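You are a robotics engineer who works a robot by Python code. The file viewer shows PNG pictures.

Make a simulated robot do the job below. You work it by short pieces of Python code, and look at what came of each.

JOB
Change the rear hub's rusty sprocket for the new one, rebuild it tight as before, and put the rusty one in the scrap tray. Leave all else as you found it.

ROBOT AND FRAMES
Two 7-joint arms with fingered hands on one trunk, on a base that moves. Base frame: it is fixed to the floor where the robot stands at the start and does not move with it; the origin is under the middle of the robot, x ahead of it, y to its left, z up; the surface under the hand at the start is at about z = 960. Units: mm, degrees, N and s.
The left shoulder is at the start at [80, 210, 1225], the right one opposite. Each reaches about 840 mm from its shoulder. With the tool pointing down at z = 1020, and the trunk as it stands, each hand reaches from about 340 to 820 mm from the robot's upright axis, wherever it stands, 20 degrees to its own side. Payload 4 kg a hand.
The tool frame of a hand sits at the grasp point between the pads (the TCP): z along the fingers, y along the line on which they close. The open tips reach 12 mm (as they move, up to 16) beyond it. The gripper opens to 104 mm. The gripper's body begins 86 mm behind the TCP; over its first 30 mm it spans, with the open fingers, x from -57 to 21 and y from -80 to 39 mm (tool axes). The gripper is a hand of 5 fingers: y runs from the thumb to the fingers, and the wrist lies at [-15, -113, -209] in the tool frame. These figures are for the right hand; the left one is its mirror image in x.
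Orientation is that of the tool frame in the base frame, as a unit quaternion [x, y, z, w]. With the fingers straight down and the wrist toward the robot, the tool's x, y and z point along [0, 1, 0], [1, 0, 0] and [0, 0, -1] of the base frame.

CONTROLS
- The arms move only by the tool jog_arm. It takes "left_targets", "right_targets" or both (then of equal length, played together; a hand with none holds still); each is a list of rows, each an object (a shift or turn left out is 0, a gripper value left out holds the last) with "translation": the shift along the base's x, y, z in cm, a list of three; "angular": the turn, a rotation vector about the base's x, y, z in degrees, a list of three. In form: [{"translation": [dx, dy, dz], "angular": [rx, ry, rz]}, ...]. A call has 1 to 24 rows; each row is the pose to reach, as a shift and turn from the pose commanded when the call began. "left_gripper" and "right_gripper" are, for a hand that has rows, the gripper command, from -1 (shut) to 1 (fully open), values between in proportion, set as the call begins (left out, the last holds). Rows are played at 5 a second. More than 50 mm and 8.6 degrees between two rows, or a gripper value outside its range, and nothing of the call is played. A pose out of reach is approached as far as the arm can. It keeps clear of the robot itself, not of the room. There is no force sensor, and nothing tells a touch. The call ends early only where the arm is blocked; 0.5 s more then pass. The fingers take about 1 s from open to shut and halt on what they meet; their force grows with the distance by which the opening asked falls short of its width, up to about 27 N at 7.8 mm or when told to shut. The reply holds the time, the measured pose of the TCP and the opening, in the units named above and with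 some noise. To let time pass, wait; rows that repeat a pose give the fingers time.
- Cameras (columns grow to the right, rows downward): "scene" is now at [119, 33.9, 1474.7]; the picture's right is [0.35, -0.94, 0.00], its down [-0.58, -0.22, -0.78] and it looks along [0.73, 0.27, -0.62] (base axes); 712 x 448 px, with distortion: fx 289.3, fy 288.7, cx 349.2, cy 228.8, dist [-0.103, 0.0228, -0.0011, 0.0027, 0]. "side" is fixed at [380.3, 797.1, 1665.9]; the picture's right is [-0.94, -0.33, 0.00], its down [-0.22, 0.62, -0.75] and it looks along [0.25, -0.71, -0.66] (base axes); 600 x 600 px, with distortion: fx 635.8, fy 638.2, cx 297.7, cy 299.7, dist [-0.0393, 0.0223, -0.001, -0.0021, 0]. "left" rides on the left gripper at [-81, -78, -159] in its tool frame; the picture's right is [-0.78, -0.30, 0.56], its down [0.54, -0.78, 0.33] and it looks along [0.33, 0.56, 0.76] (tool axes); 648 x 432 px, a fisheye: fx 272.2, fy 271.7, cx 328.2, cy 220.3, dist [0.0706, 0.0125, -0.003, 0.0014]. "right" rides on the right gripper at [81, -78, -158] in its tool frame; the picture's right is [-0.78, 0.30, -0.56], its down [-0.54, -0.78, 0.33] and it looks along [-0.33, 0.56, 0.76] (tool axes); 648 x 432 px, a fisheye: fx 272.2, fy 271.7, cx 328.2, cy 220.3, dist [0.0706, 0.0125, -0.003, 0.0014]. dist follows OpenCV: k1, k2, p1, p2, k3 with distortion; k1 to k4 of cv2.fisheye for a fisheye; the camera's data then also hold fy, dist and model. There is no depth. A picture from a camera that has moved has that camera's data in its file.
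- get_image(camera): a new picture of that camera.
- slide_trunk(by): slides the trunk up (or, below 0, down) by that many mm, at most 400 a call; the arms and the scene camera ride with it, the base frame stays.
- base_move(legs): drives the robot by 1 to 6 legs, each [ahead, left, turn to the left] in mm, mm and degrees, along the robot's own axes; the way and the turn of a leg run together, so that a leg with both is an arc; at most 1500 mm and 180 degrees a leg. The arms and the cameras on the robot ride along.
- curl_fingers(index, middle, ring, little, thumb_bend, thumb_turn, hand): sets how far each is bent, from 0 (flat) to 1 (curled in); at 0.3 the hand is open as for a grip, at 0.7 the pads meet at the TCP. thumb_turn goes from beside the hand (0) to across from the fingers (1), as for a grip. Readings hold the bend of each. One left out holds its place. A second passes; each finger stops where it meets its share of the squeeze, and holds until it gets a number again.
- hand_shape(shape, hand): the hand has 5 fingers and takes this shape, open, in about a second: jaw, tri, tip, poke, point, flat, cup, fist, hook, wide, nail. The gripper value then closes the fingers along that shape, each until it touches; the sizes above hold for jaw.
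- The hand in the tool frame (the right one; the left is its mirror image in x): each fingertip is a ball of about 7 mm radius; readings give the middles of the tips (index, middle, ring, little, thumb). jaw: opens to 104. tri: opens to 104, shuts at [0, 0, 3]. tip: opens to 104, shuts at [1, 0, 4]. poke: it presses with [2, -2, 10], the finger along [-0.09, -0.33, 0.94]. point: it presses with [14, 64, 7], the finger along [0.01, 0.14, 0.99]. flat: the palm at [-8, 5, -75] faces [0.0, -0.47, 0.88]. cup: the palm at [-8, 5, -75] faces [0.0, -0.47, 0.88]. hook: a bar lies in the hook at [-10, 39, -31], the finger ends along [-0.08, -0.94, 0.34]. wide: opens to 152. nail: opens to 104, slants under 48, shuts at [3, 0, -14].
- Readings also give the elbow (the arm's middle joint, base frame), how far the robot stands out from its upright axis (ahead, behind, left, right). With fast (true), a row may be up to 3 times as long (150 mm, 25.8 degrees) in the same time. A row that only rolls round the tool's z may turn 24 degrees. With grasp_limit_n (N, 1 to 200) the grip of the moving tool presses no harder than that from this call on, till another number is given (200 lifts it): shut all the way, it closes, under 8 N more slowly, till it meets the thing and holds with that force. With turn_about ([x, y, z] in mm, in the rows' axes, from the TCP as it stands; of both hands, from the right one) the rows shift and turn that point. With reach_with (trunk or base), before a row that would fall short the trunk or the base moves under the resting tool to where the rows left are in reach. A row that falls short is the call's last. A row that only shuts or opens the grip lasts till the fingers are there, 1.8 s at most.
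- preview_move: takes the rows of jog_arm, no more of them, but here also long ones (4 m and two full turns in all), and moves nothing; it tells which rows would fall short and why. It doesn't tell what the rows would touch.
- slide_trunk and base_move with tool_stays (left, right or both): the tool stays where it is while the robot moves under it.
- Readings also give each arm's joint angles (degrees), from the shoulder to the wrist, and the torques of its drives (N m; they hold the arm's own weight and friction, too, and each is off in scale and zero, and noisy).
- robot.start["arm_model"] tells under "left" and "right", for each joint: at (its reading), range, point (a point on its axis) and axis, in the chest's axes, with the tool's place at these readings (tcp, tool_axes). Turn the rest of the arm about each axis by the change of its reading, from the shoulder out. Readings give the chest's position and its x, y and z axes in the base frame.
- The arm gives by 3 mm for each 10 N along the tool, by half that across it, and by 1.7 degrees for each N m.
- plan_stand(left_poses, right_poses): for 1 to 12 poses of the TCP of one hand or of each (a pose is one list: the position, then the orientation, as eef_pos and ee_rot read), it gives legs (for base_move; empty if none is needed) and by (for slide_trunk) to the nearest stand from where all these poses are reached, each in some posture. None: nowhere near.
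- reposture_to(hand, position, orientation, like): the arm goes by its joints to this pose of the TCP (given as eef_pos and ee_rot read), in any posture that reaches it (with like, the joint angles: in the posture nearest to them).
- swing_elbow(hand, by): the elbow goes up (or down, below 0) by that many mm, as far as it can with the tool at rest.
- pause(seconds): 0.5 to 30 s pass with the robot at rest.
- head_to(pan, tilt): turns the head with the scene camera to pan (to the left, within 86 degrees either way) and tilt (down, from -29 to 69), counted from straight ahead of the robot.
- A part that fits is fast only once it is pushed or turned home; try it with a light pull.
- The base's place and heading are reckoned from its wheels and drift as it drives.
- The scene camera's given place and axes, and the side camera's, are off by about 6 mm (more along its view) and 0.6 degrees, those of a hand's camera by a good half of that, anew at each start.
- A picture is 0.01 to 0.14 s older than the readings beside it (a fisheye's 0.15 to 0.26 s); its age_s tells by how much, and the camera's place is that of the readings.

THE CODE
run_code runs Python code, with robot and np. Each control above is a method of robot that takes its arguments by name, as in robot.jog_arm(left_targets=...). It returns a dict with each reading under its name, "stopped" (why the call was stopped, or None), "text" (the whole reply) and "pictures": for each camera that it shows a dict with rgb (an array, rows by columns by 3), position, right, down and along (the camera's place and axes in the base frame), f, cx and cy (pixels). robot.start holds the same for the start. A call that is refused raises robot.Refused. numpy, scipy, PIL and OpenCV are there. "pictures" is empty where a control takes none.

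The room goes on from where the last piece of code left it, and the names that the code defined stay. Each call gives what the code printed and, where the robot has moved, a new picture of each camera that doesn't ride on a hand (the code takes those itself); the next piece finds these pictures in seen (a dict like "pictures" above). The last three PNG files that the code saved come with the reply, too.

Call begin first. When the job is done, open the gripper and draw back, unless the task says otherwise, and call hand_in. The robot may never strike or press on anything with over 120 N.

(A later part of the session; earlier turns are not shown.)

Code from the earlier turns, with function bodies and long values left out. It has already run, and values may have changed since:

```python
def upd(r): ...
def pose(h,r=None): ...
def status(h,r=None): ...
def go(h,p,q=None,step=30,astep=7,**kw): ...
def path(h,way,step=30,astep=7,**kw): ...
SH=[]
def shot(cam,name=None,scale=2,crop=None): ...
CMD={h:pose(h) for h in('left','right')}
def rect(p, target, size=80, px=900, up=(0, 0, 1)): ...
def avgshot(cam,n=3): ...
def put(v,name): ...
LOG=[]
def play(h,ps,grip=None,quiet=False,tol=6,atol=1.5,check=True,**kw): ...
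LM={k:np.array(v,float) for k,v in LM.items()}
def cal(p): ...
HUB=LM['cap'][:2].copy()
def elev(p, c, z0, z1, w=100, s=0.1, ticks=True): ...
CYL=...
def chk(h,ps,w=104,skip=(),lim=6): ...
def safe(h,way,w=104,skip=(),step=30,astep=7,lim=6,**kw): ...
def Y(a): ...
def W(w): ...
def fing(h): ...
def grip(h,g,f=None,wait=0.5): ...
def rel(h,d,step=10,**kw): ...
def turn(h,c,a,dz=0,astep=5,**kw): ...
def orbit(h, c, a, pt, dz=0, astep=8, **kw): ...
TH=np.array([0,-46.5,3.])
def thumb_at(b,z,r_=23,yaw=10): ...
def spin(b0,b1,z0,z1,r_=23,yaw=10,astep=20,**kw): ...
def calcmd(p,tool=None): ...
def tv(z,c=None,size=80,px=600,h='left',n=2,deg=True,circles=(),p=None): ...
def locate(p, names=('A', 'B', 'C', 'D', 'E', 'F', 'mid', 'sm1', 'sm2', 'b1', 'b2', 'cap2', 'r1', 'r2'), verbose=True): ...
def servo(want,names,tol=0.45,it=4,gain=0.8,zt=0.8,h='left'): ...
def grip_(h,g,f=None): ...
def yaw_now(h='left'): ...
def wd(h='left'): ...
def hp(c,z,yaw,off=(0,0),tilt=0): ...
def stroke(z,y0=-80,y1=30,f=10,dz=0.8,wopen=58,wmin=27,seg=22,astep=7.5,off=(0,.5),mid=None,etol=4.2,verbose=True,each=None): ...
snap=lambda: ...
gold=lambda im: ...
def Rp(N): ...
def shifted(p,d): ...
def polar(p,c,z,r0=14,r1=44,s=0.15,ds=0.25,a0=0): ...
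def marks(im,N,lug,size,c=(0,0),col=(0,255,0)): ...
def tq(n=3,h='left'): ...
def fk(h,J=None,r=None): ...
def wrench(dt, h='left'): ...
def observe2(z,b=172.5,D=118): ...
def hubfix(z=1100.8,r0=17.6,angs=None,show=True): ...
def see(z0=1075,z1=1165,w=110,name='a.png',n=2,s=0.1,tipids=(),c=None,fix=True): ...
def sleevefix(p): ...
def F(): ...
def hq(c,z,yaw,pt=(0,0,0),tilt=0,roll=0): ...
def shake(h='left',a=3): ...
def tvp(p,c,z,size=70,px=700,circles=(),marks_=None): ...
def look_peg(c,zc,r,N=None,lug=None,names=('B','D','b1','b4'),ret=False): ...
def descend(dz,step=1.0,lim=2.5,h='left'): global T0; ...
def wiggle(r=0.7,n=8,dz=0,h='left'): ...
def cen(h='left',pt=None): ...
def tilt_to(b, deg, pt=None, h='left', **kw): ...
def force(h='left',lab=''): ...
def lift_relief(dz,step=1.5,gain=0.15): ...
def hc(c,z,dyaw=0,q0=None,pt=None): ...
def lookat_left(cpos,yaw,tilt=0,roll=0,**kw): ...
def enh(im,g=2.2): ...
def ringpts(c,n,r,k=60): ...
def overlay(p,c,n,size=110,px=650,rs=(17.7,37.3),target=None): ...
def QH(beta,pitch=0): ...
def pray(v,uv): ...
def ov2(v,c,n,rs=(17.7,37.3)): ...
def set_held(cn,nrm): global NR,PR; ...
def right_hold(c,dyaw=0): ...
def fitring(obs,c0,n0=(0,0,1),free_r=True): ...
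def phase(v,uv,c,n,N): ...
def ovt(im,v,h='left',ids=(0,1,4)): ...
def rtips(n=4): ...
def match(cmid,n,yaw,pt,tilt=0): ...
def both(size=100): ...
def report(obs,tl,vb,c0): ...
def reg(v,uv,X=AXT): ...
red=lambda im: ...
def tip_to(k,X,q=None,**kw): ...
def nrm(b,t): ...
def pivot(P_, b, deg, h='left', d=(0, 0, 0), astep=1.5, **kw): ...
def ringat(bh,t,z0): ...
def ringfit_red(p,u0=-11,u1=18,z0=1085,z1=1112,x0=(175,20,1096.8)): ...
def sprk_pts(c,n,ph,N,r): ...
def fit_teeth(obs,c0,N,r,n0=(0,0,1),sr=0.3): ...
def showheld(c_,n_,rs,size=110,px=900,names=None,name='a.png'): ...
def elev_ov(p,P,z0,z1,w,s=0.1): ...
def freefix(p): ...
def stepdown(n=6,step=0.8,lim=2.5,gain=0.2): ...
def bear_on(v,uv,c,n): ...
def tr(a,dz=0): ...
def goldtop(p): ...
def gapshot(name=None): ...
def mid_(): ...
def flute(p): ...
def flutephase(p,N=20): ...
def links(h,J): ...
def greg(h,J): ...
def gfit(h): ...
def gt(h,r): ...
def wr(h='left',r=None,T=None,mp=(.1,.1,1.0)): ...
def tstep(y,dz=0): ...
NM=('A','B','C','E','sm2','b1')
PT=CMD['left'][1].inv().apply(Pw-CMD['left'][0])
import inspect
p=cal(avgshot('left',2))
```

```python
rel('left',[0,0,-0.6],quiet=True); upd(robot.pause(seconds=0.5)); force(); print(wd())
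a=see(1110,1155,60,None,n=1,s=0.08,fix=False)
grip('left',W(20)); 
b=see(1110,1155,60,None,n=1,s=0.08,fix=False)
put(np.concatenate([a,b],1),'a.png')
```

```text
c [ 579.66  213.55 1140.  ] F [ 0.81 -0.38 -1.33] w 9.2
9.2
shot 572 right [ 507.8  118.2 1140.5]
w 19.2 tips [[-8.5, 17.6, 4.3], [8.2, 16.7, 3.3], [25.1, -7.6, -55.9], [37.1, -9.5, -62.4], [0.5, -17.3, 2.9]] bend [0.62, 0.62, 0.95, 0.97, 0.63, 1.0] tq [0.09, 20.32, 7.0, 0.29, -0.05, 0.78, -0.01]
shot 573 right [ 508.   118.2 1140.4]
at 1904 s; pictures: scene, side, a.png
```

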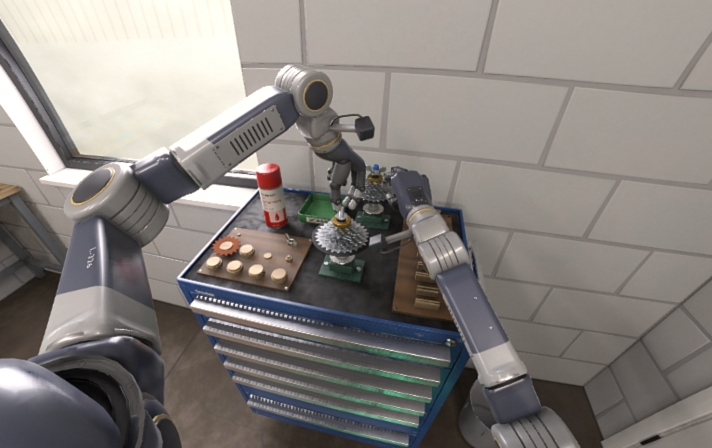

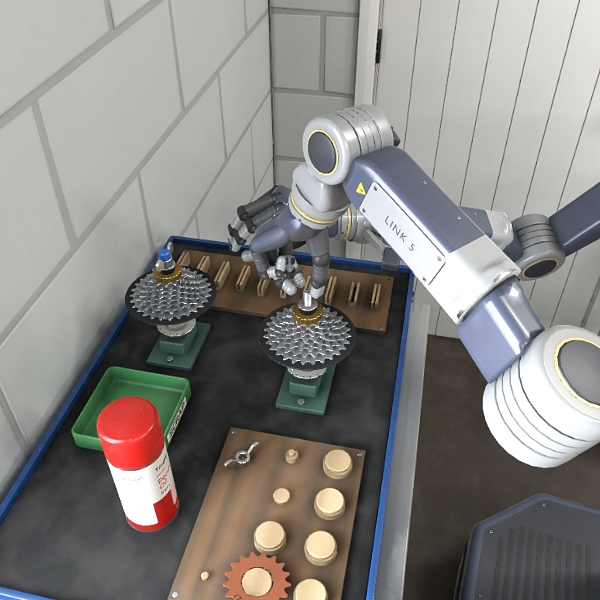

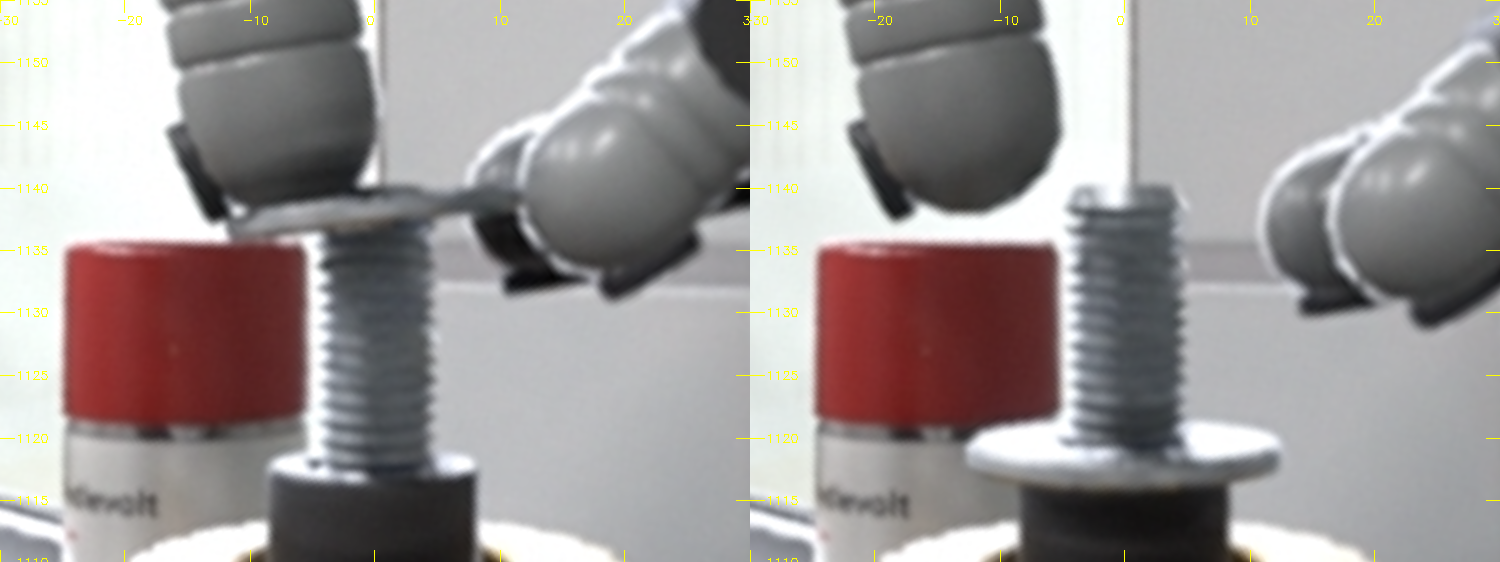

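```python
grip('left',W(36)); rel('left',[0,0,45],step=15)
go('left',CMD['left'][0],Y(-26))
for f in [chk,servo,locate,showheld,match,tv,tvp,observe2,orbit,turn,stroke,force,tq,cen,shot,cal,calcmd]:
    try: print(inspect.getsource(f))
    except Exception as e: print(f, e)
print(CYL); print(LM); print(NM); print(TH, PT)
```

```text
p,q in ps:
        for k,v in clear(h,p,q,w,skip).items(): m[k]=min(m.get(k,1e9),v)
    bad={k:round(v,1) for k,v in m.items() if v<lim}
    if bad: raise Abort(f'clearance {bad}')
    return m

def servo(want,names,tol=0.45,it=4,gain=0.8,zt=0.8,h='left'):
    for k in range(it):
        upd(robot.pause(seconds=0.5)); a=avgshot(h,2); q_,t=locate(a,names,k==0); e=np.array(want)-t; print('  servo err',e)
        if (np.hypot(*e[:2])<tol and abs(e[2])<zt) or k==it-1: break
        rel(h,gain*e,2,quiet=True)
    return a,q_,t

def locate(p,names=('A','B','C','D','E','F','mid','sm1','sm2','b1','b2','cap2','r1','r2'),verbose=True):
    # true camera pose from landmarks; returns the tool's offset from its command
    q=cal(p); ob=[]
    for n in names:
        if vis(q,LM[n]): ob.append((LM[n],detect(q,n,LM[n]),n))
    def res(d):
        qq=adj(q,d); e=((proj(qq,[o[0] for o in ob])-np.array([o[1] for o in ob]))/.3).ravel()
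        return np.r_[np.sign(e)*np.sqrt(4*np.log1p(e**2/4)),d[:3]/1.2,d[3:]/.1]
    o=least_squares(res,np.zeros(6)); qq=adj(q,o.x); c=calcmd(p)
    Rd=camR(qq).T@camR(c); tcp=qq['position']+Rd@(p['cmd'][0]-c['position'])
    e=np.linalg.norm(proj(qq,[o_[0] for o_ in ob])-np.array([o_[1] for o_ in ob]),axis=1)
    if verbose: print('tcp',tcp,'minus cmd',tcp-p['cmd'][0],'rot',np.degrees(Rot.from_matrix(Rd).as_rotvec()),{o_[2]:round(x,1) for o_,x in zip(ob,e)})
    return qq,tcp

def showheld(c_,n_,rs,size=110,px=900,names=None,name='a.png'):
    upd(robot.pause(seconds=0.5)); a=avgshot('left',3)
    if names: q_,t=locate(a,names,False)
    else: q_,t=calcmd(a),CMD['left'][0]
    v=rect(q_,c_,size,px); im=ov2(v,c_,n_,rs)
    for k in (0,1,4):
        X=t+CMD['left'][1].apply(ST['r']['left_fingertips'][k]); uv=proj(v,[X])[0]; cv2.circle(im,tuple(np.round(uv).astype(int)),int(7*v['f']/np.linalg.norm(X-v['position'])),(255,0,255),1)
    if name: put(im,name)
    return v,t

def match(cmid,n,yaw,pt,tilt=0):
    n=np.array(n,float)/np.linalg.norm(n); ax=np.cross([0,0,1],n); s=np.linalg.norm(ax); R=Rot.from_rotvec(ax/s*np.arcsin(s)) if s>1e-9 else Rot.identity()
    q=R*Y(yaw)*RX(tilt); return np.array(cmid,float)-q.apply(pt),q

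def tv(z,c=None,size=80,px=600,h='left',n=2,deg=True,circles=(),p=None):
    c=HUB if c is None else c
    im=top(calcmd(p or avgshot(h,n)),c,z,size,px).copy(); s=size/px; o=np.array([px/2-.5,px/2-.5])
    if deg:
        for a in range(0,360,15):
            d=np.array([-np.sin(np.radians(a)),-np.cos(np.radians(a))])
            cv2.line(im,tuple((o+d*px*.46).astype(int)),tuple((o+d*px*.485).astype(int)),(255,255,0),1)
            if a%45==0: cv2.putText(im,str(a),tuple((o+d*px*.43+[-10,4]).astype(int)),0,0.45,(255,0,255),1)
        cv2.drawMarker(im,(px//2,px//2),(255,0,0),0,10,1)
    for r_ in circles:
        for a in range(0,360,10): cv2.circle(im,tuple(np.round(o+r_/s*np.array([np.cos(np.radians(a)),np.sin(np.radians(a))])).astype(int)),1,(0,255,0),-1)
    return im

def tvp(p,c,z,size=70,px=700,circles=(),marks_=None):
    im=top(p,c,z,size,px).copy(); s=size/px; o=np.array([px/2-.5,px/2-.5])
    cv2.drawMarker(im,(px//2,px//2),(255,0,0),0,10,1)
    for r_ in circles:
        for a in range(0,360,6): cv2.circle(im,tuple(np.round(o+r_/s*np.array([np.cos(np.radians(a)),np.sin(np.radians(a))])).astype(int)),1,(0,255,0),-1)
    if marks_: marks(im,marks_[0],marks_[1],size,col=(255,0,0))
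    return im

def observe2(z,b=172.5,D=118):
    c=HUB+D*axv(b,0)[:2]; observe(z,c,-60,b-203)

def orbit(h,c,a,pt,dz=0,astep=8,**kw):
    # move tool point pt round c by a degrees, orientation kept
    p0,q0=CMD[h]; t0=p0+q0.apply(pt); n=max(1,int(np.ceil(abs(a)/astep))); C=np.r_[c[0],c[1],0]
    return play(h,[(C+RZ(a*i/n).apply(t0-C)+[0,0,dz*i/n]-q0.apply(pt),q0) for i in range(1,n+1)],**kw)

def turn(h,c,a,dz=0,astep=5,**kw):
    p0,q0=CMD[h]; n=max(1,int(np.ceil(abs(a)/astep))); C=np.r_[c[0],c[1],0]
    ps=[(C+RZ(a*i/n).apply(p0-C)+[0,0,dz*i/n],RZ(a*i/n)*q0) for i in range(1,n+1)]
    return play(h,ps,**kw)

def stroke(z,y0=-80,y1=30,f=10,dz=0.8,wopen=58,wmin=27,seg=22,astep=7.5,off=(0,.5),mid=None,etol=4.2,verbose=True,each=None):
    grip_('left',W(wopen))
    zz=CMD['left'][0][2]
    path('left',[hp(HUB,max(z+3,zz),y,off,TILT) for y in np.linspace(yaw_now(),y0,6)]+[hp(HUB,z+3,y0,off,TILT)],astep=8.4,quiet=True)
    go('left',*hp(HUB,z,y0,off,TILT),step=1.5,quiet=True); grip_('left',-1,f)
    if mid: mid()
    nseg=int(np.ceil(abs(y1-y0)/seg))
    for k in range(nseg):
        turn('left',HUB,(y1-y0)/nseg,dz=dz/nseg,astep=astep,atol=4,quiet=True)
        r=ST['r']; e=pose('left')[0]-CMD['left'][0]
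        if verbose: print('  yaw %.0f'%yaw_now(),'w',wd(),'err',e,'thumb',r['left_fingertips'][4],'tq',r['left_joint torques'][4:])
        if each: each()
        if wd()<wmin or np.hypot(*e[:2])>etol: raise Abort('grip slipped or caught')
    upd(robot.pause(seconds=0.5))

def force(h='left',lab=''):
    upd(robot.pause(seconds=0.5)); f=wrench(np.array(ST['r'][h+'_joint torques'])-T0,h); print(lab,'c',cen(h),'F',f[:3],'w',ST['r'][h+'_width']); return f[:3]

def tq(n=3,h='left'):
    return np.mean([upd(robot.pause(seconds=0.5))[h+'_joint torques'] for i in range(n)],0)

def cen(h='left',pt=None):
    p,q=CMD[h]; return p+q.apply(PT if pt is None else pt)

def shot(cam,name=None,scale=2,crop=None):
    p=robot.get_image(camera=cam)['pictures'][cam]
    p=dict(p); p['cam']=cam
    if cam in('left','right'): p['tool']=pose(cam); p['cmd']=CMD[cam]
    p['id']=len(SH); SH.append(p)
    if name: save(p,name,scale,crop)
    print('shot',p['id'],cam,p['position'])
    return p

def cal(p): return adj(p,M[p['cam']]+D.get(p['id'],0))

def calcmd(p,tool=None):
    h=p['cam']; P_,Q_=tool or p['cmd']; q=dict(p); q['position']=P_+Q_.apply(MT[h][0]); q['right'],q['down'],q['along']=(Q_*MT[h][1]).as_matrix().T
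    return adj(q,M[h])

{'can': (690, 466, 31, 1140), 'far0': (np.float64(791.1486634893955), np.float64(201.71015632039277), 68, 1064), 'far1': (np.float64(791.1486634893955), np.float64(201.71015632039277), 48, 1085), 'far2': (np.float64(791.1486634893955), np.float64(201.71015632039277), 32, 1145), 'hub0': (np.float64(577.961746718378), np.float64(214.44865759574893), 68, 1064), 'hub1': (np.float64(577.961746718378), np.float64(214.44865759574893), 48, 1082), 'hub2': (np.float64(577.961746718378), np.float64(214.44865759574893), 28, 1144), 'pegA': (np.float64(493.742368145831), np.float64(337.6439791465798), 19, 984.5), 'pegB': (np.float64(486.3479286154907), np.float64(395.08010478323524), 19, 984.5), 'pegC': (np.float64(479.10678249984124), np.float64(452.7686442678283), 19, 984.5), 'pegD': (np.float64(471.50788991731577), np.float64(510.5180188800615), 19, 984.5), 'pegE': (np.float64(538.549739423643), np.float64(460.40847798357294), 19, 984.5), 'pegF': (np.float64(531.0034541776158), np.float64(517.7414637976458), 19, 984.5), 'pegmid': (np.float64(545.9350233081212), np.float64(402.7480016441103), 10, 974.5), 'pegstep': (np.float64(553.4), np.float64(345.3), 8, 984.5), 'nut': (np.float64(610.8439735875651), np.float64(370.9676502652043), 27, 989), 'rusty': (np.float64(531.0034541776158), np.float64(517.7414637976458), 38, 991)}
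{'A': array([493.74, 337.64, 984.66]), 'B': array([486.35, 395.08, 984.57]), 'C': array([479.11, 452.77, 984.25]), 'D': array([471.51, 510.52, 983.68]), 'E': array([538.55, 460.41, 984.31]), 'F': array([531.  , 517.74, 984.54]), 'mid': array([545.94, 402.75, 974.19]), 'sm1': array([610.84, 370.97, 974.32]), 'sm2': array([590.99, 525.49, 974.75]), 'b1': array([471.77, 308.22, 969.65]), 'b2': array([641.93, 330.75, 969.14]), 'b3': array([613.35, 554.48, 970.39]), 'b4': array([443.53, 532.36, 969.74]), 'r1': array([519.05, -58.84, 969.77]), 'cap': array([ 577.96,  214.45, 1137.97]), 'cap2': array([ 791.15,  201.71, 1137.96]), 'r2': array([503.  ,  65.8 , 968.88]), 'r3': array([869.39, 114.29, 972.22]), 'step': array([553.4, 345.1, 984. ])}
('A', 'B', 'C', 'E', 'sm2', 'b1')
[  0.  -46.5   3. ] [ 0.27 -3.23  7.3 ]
at 1907 s; pictures: scene, side
```

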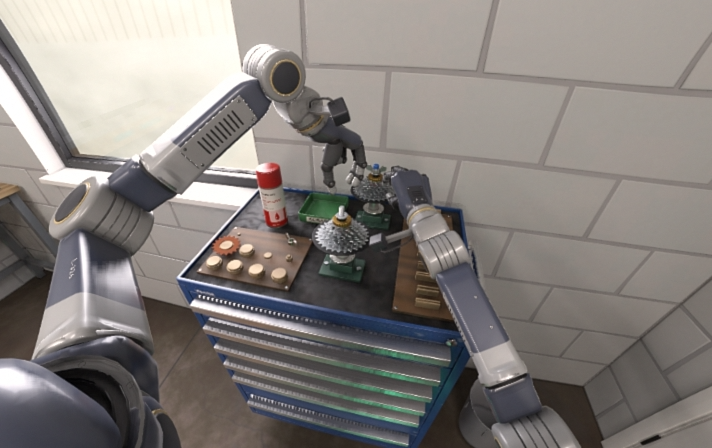

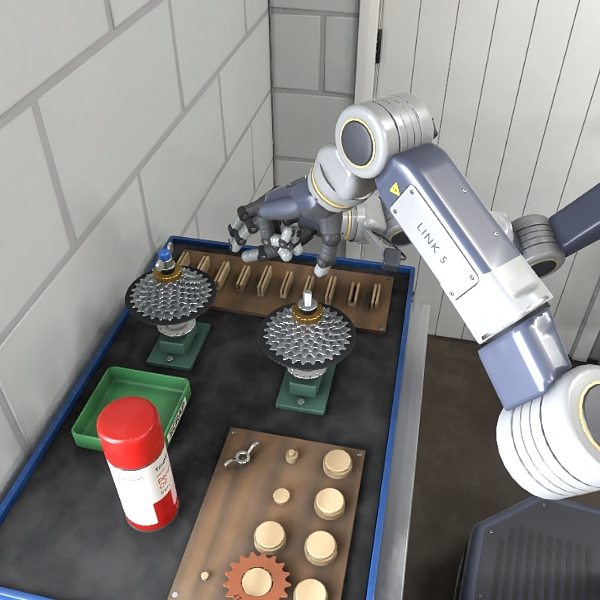

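```python
q=Y(-26)
safe('left',[(np.array([609.3,370.4,1190]),q),(np.array([609.3,370.4,1040]),q)],w=36)
upd(robot.pause(seconds=0.5)); a=avgshot('left',3); qq,t=locate(a,('A','B','C','E','b1','b2','sm2','step'))
c=LM['sm1'][:2]
put(np.concatenate([tvp(qq,c,978,80,700,circles=(8,27)),rect(qq,np.r_[c,976],80,700)['rgb']],1),'a.png')
for i,s in enumerate(SH):
    if s['cam']=='left' and np.hypot(*(s['cmd'][0][:2]-c))<15: print(i,s['cmd'][0])
```

```text
left t 1909.6 pos [ 606.4  371.3 1038.4] err [-2.9  0.9 -1.6] aerr [0.13 0.22 0.01] w 34.7 J [57.2, 79.8, -65.9, 65.7, 83.8, -72.7, -22.9] stopped None
shot 574 left [ 500.8  332.3 1198. ]
tcp [ 605.73  371.39 1038.55] minus cmd [-3.57  0.99 -1.45] rot [ 0.22  0.23 -0.03] {'A': np.float64(0.2), 'B': np.float64(0.1), 'E': np.float64(0.5), 'b1': np.float64(0.1), 'b2': np.float64(0.5), 'sm2': np.float64(0.0), 'step': np.float64(8.5)}
100 [ 608.74  370.99 1012.  ]
101 [610.84 369.09 992.  ]
103 [609.34 370.69 990.  ]
104 [609.34 370.39 981.5 ]
106 [ 609.34  370.39 1026.5 ]
574 [ 609.3  370.4 1040. ]
at 1910 s; pictures: scene, side, a.png
```

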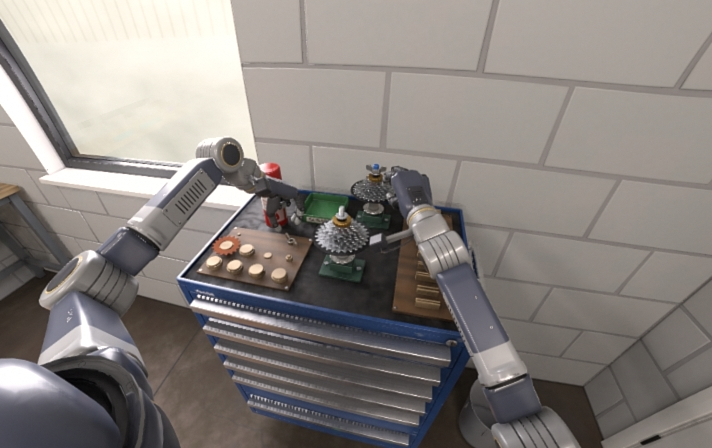

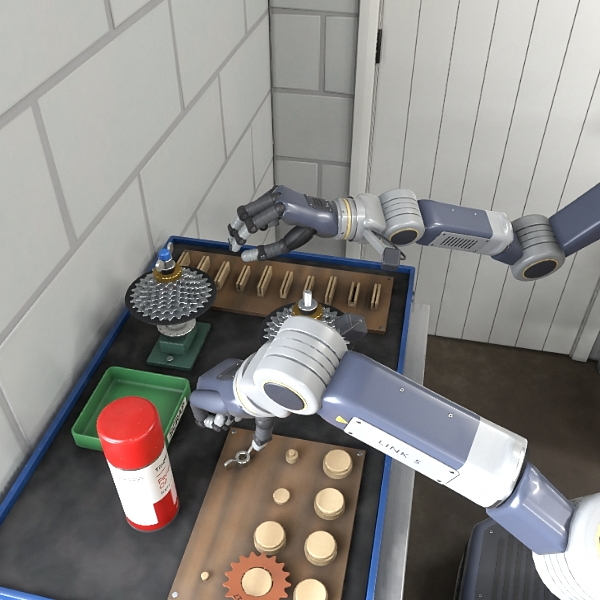

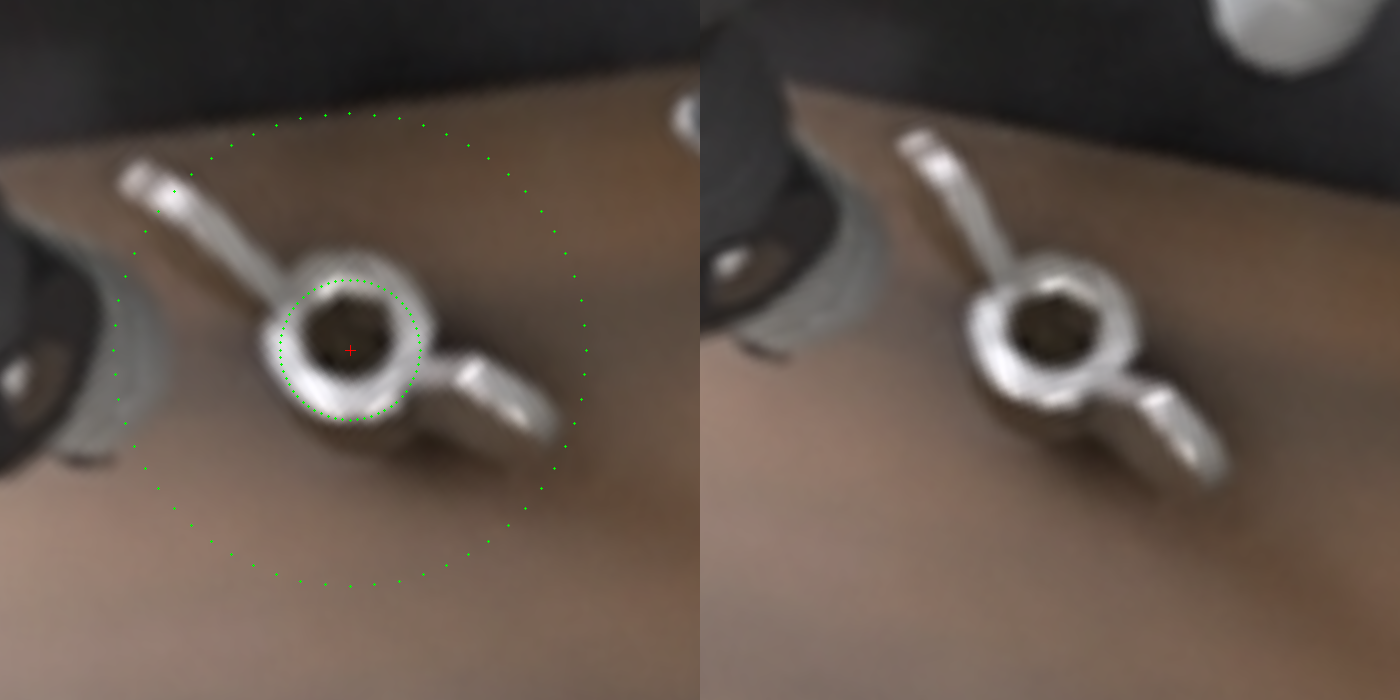

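```python
ims=[]
for i in [100,101,103,104]:
    s=SH[i]; q_=calcmd(s); ims.append(rect(q_,s['cmd'][0]+[0,0,-5],90,500)['rgb'])
put(np.concatenate([np.concatenate(ims[:2],1),np.concatenate(ims[2:],1)],0),'a.png')
for i in range(84,107): s=SH[i]; print(i,s['cam'],s.get('cmd',[None])[0])
for i,(h,ps,r) in enumerate(LOG):
    if h=='left' and 1120<ps[0][2]<1200 and np.hypot(*(ps[0][:2]-HUB))<8 and r['t']<700 and r['left_width']<20: print(i,r['t'],ps[0],r['left_width'],r['left_fingertips'][0],r['left_fingertips'][1],r['left_fingertips'][4])
```

```text
84 right [ 643.83   87.   1123.55]
85 side None
86 right [ 643.83   87.   1123.55]
87 right [ 643.83   87.   1123.55]
88 right [ 643.83   87.   1123.55]
89 right [ 643.83   87.   1123.55]
90 left [ 577.1   214.95 1185.  ]
91 right [ 643.83   87.   1123.55]
92 left [ 577.06  214.89 1134.5 ]
93 right [ 643.83   87.   1123.55]
94 left [ 577.06  214.89 1137.5 ]
95 right [ 643.83   87.   1123.55]
96 right [ 643.83   87.   1123.55]
97 left [ 577.06  214.89 1155.5 ]
98 right [ 643.83   87.   1123.55]
99 left [ 577.06  214.89 1155.5 ]
100 left [ 608.74  370.99 1012.  ]
101 left [610.84 369.09 992.  ]
102 side None
103 left [609.34 370.69 990.  ]
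104 left [609.34 370.39 981.5 ]
105 side None
106 left [ 609.34  370.39 1026.5 ]
44 115.3 [ 577.96  214.45 1141.  ] 11.4 [-0.8, 11.9, 3.8] [8.9, -3.1, -54.0] [0.8, -12.1, 3.1]
45 116.6 [ 577.96  214.45 1145.  ] 10.1 [-0.8, 11.9, 3.8] [8.8, -2.4, -58.3] [-0.6, -12.5, 3.0]
46 118.0 [ 577.96  214.45 1146.5 ] 10.1 [-0.8, 11.9, 3.8] [8.8, -2.4, -58.3] [-1.3, -11.1, 1.4]
47 119.3 [ 577.96  214.45 1148.  ] 8.7 [-2.5, 7.8, 2.9] [8.8, -3.4, -58.8] [-0.2, -5.8, 0.8]
48 121.9 [ 577.96  214.45 1151.  ] 7.8 [-3.5, 8.6, 2.9] [8.8, -3.4, -58.8] [-0.1, -5.3, 0.1]
49 124.2 [ 577.96  214.45 1166.  ] 7.8 [-3.5, 8.6, 2.9] [8.8, -3.4, -58.8] [-0.1, -5.3, 0.1]
59 167.0 [ 576.57  214.27 1131.  ] 10.8 [-8.8, 10.6, 4.3] [10.3, 13.4, 4.1] [-0.7, -12.0, 1.8]
60 169.7 [ 576.93  213.5  1131.  ] 10.4 [-8.9, 9.1, 3.0] [7.4, 16.0, 4.3] [1.3, -10.4, 1.8]
98 272.2 [ 577.06  214.89 1134.5 ] 12.9 [-9.3, 13.1, 3.9] [8.6, 16.1, 4.2] [0.3, -12.1, 2.8]
99 273.7 [ 577.06  214.89 1137.5 ] 12.5 [-9.3, 13.1, 3.9] [8.6, 16.1, 4.2] [0.3, -12.1, 2.8]
100 276.3 [ 577.06  214.89 1155.5 ] 12.4 [-9.3, 13.1, 3.9] [8.6, 16.1, 4.2] [0.3, -12.1, 2.8]
113 303.4 [ 577.39  215.27 1121.5 ] 15.8 [-8.7, 14.8, 5.1] [8.8, 15.9, 4.7] [-0.2, -18.5, 2.9]
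114 305.5 [ 577.39  215.27 1129.5 ] 16.1 [-9.9, 13.9, 4.7] [9.0, 16.4, 4.4] [0.5, -16.6, 3.0]
115 309.6 [ 577.39  215.27 1153.5 ] 16.1 [-9.2, 12.5, 4.0] [9.3, 14.8, 3.7] [0.7, -18.1, 3.1]
at 1910 s; pictures: a.png
```

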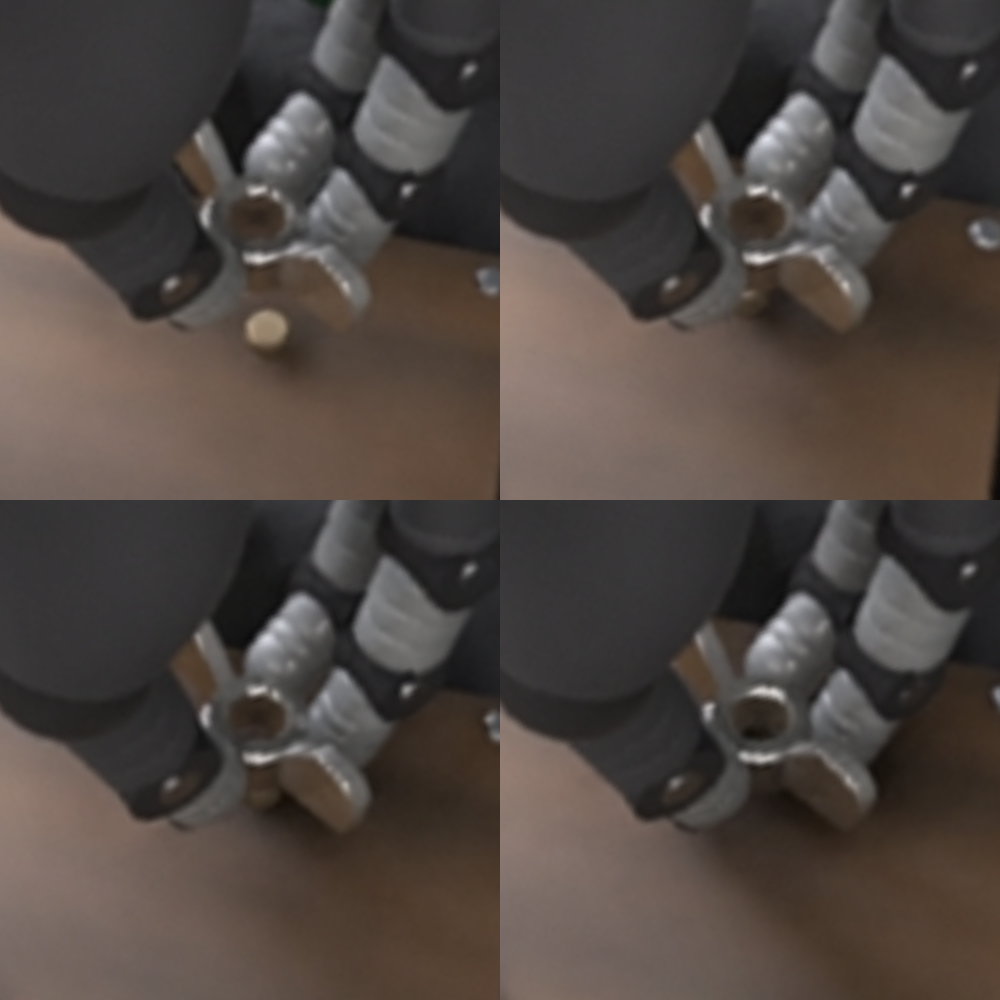

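```python
ims=[elev(cal(SH[i]),HUB,1112,1172,70,0.11) for i in [89,93,96,98]]
put(np.concatenate([np.concatenate(ims[:2],1),np.concatenate(ims[2:],1)],0),'a.png')
s=SH[104]; print(locate(s,('A','B','E','b1','b2'))[1])
```

```text
tcp [608.92 371.38 980.31] minus cmd [-0.42  0.98 -1.19] rot [-0.1   0.06 -0.14] {'A': np.float64(1.3), 'b1': np.float64(0.5), 'b2': np.float64(0.2)}
[608.92 371.38 980.31]
at 1910 s; pictures: a.png
```

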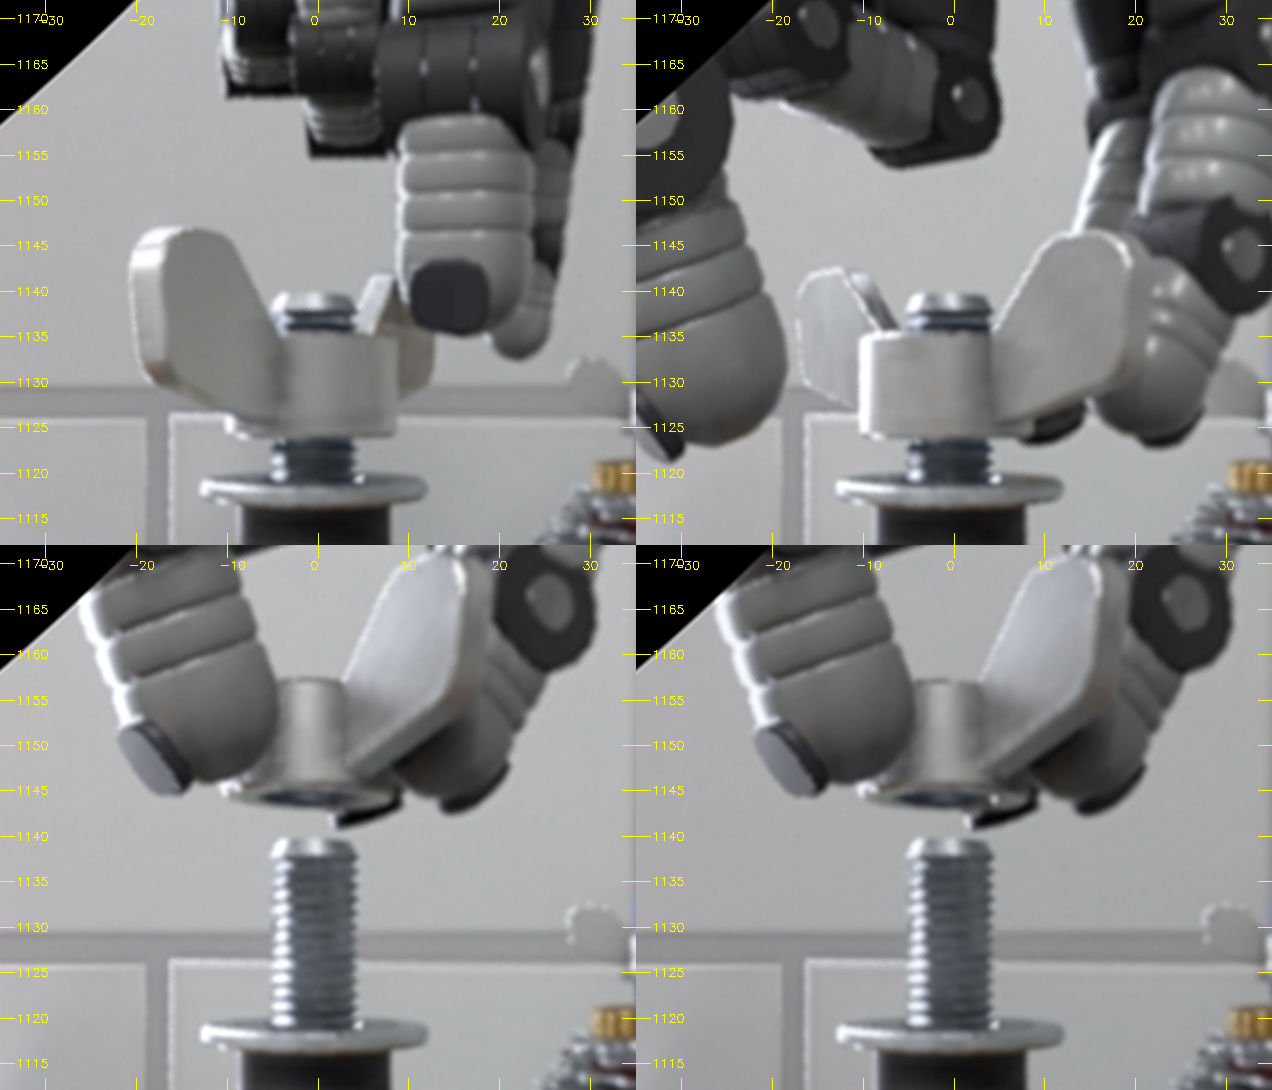

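```python
NUTC=np.array([611.4,370.6]); yw=-30; q=Y(yw); want=np.r_[NUTC,980.8]-q.apply([0,2.0,0])
off=np.array([3.0,-0.8,1.3])
safe('left',[(want+off+[0,0,22],q)],w=36,skip=('nut',),step=12)
NMN=('A','B','E','b1','b2','sm2')
a,q_,t=servo(want+[0,0,22],NMN,tol=0.6)
T0=tq(2)
rel('left',[0,0,-16],step=5,quiet=True); force()
a,q_,t=servo(want+[0,0,6],NMN,tol=0.6,it=3)
put(rect(q_,np.r_[NUTC,976],90,800)['rgb'],'a.png'); fing('left')
```

```text
left t 1911.2 pos [ 612.1  370.3 1003.1] err [-0.57 -0.5  -1.  ] aerr [-0.21  0.14 -0.25] w 34.7 J [55.7, 75.8, -66.0, 62.1, 84.1, -71.1, -30.7] stopped None
shot 575 left [ 502.5  339.1 1161. ]
tcp [ 611.03  370.4  1002.67] minus cmd [-1.64 -0.4  -1.43] rot [-0.04  0.05 -0.23] {'A': np.float64(0.2), 'b1': np.float64(0.1), 'b2': np.float64(0.2)}
  servo err [-1.36  1.2   0.13]
shot 576 left [ 501.1  340.6 1162.5]
  servo err [-0.37 -0.79 -0.75]
shot 577 left [ 500.6  340.  1161. ]
  servo err [0.03 0.48 0.76]
 c [608.61 372.98 980.3 ] F [ 0.   -0.39 -0.1 ] w 34.7
shot 578 left [ 501.7  340.5 1144.7]
tcp [609.86 370.95 985.33] minus cmd [-1.42 -0.18 -2.27] rot [-0.09 -0.   -0.04] {'A': np.float64(0.1), 'b1': np.float64(0.1), 'b2': np.float64(0.2)}
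  servo err [-0.19  0.65  1.47]
shot 579 left [ 500.6  340.2 1144.5]
  servo err [0.47 0.44 0.3 ]
shot 580 left [ 501.5  340.9 1146.2]
  servo err [-0.58  0.04  0.04]
w 34.7 tips [[-9.3, 25.0, 3.6], [7.9, 25.3, 4.1], [25.1, -7.6, -55.9], [37.1, -9.5, -62.4], [0.0, -26.3, 2.6]] bend [0.56, 0.56, 0.95, 0.96, 0.57, 1.0] tq [0.23, 21.98, 7.04, 4.44, 0.56, 0.91, -0.01]
at 1919 s; pictures: scene, side, a.png
```

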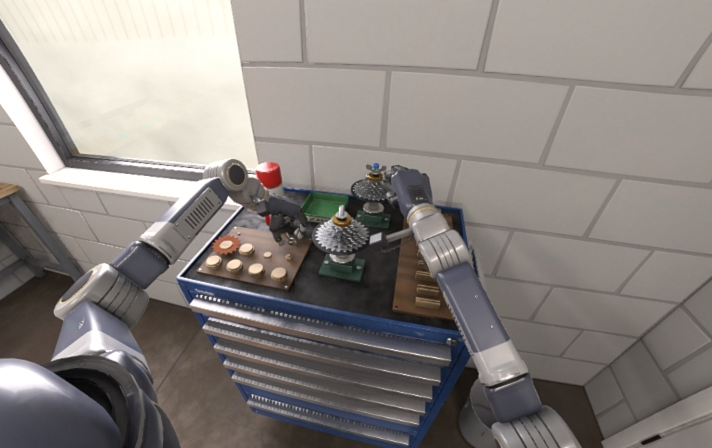

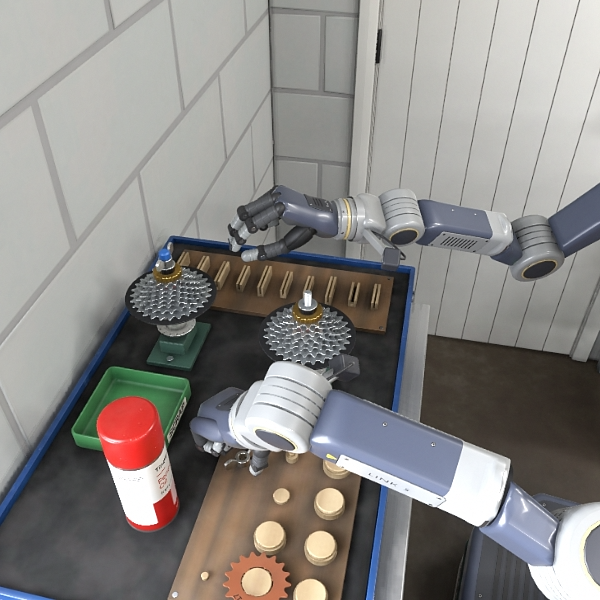

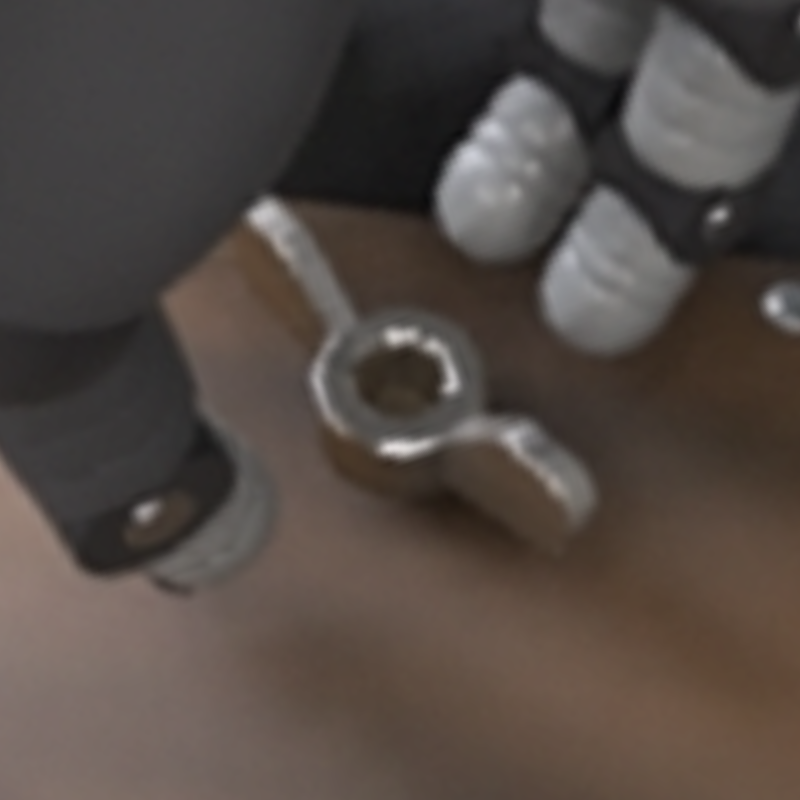

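```python
T0=tq(2)
rel('left',[0,0,-3],quiet=True); force()
hit=descend(3,1.0,lim=2.0)
a=avgshot('left',2); q_,t=locate(a,NMN); print('want',want)
```

```text
c [608.84 373.85 978.72] F [-0.14  0.08  0.34] w 34.7
z 985.0 F [-0.37 -0.19  0.77] w 34.7
z 984.0 F [ 0.23 -0.34 -0.36] w 34.7
z 983.0 F [-0.15 -0.15 -0.05] w 34.7
shot 581 left [ 502.6  340.7 1139.5]
tcp [611.78 371.9  980.55] minus cmd [ 0.27 -0.1  -2.46] rot [-0.13  0.05 -0.11] {'A': np.float64(1.8), 'b1': np.float64(0.4), 'b2': np.float64(0.1)}
want [609.67 371.6  980.8 ]
at 1924 s; pictures: scene, side
```

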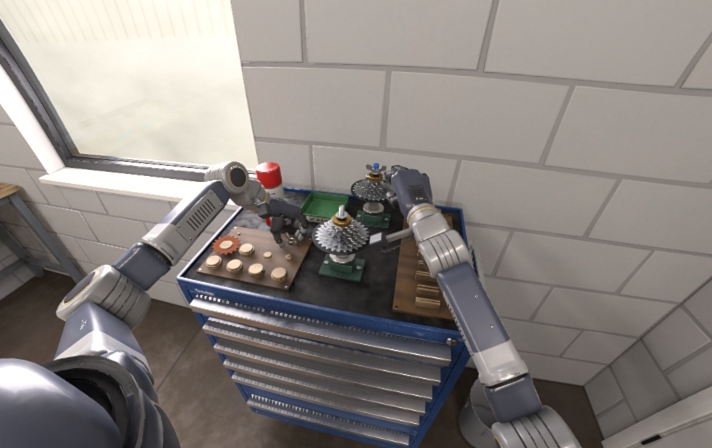

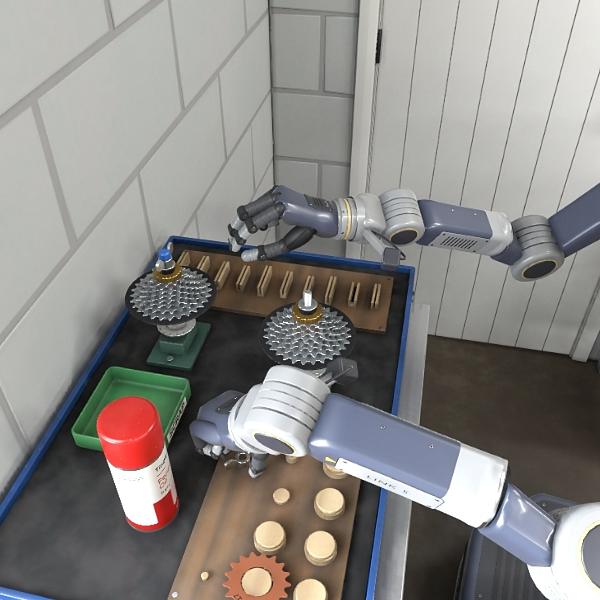

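```python
rel('left',[-1.2,0,0],quiet=True); T0=tq(2)
grip('left',-1,6); force()
a=avgshot('left',2)
ims=[rect(calcmd(s),s['cmd'][0]+[0,0,-5],90,600)['rgb'] for s in (SH[104],a)]
put(np.concatenate(ims,1),'a.png')
```

```text
w 8.6 tips [[-9.3, 12.3, 4.8], [9.0, 12.8, 4.1], [25.3, -6.1, -62.3], [36.4, -5.5, -67.8], [-0.2, -14.9, 3.2]] bend [0.65, 0.65, 1.0, 1.0, 0.66, 1.0] tq [0.9, 21.7, 6.59, 3.65, 0.2, 0.57, -0.11]
 c [607.64 373.85 975.72] F [-0.59  1.32 -1.35] w 8.6
shot 582 left [ 499.8  340.2 1139.7]
at 1929 s; pictures: scene, side, a.png
```

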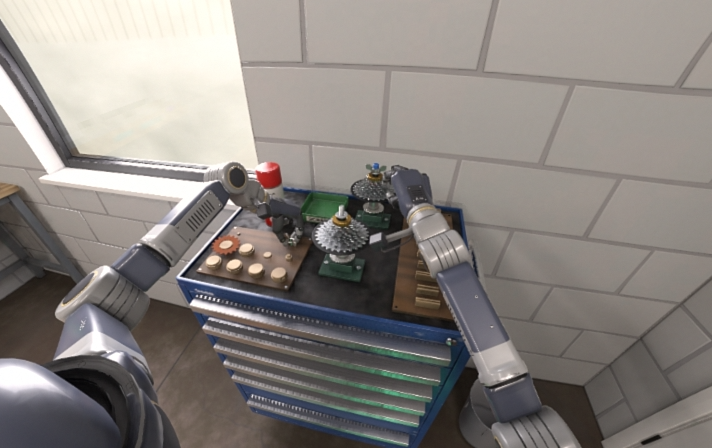

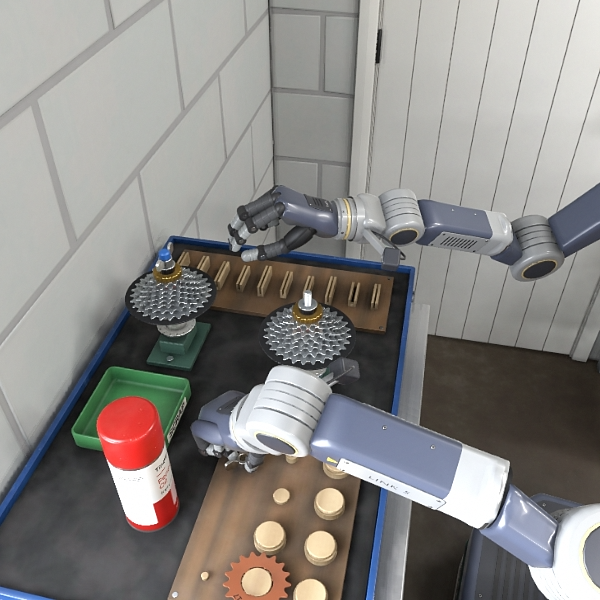

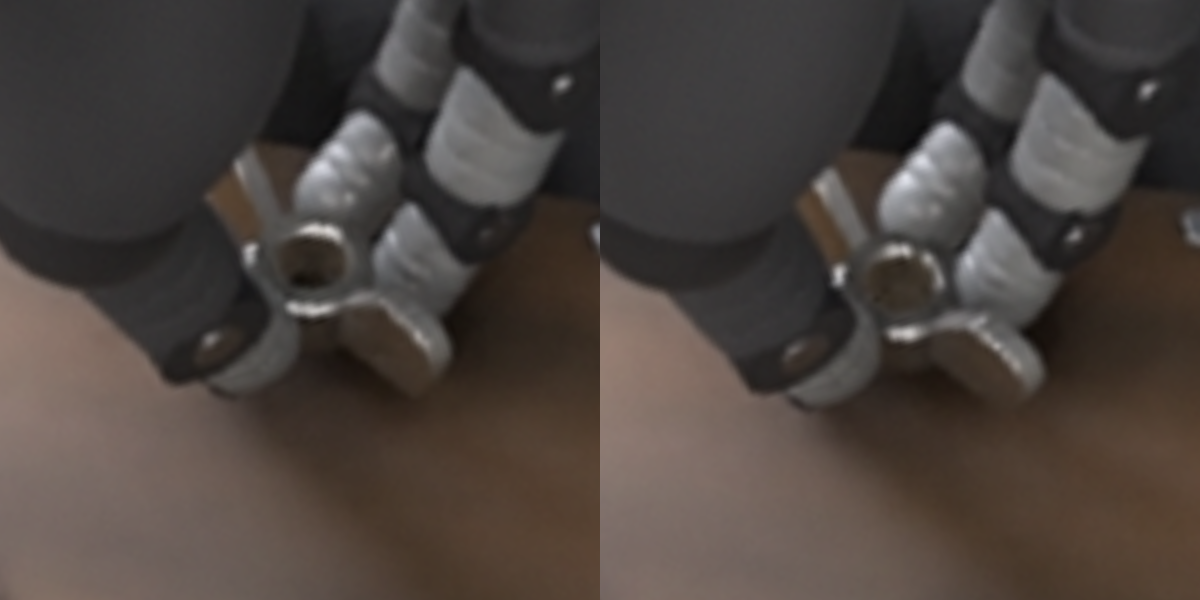

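```python
W0=wd()
lift_relief(7.5,1.5)
rel('left',[0,0,14],step=5,quiet=True); upd(robot.pause(seconds=0.5)); fing('left')
a=avgshot('left',2)
ims=[rect(calcmd(s),s['cmd'][0]+[0,0,-5],90,600)['rgb'] for s in (SH[100],a)]
put(np.concatenate(ims,1),'a.png')
```

```text
F [-0.59  1.32 -1.35] M [ 0.    0.03 -0.05]
p [610.31 371.8  984.52] F [0.9  2.01 1.01] w 9.1
p [610.31 371.5  986.02] F [-0.67  0.43  0.04] w 9.7
p [610.31 371.5  987.52] F [-1.05  1.53  0.74] w 9.7
p [610.31 371.27 989.02] F [-0.43  0.21  0.69] w 9.5
p [610.31 371.27 990.52] F [0.1  0.13 0.37] w 9.6
w 9.6 tips [[-9.3, 10.8, 3.4], [8.7, 12.2, 3.7], [24.9, -5.4, -63.7], [37.3, -6.0, -68.8], [-0.1, -14.4, 2.5]] bend [0.66, 0.66, 1.0, 1.0, 0.65, 1.0] tq [0.05, 21.77, 7.01, 4.27, 0.59, 0.95, -0.02]
shot 583 left [ 501.   340.3 1161.4]
at 1935 s; pictures: scene, side, a.png
```

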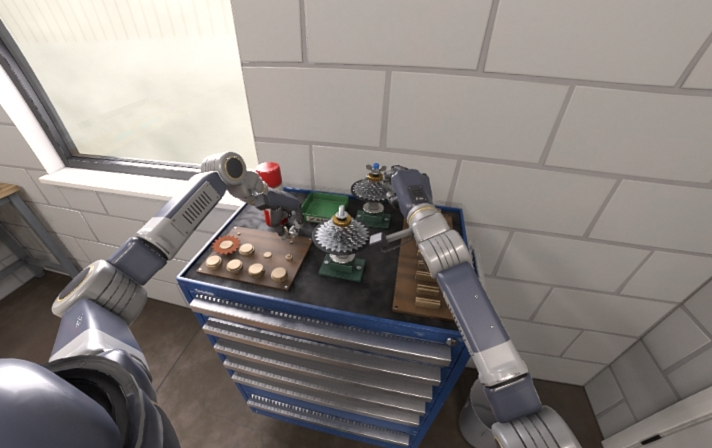

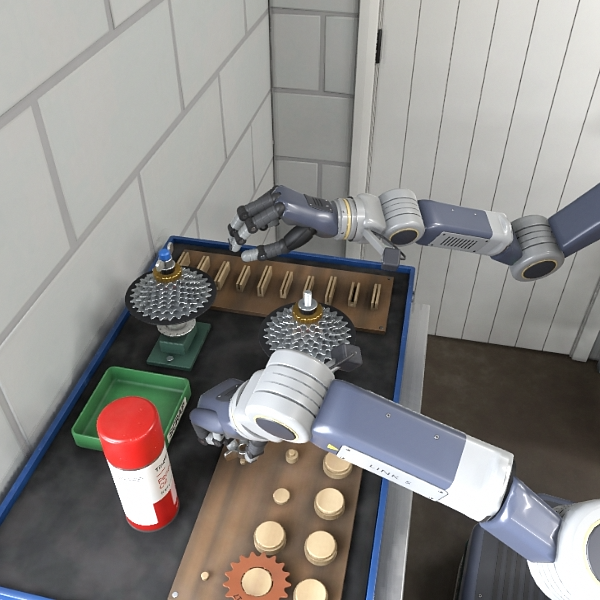

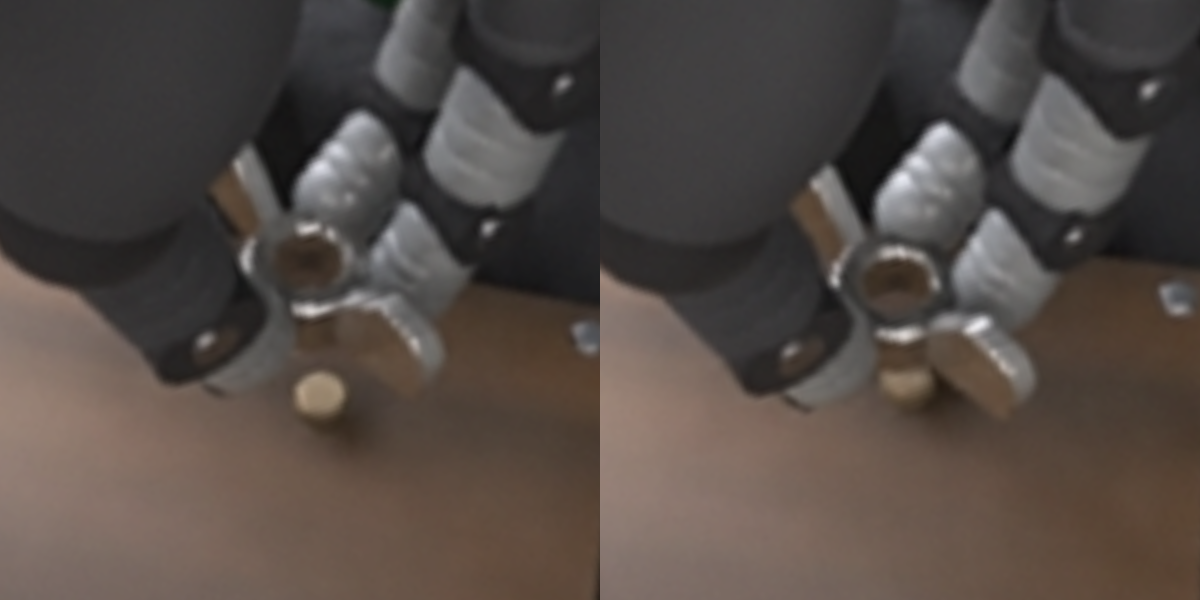

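```python
p0,q0=CMD['left']
safe('left',[(np.r_[p0[:2],1180],q0),(np.r_[HUB,1180],Y(-20)),(np.r_[HUB+[1,0],1160],Y(-20))],w=15,skip=('nut','hub2'),step=15)
upd(robot.pause(seconds=0.5)); fing('left')
im=see(1112,1177,70,'a.png',n=2,s=0.08,tipids=(0,1,4),fix=False)
a=avgshot('left',2); put(rect(calcmd(a),np.r_[HUB,1148],70,800)['rgb'],'b.png')
```

```text
left t 1941.4 pos [ 577.9  213.  1159. ] err [-1.06 -1.45 -1.  ] aerr [0.03 0.16 0.05] w 9.0 J [47.6, 96.7, -64.7, 82.3, 83.4, -80.1, 15.4] stopped None
w 9.0 tips [[-9.3, 10.8, 3.4], [8.4, 13.3, 4.4], [25.8, -4.0, -63.3], [36.4, -5.9, -69.6], [0.8, -14.4, 3.7]] bend [0.66, 0.66, 1.0, 1.0, 0.66, 1.0] tq [0.03, 18.56, 7.99, 0.11, -0.19, 1.07, -0.05]
shot 584 right [ 508.   118.3 1140.3]
shot 585 left [ 477.2  165.  1317.6]
at 1942 s; pictures: scene, side, a.png, b.png
```

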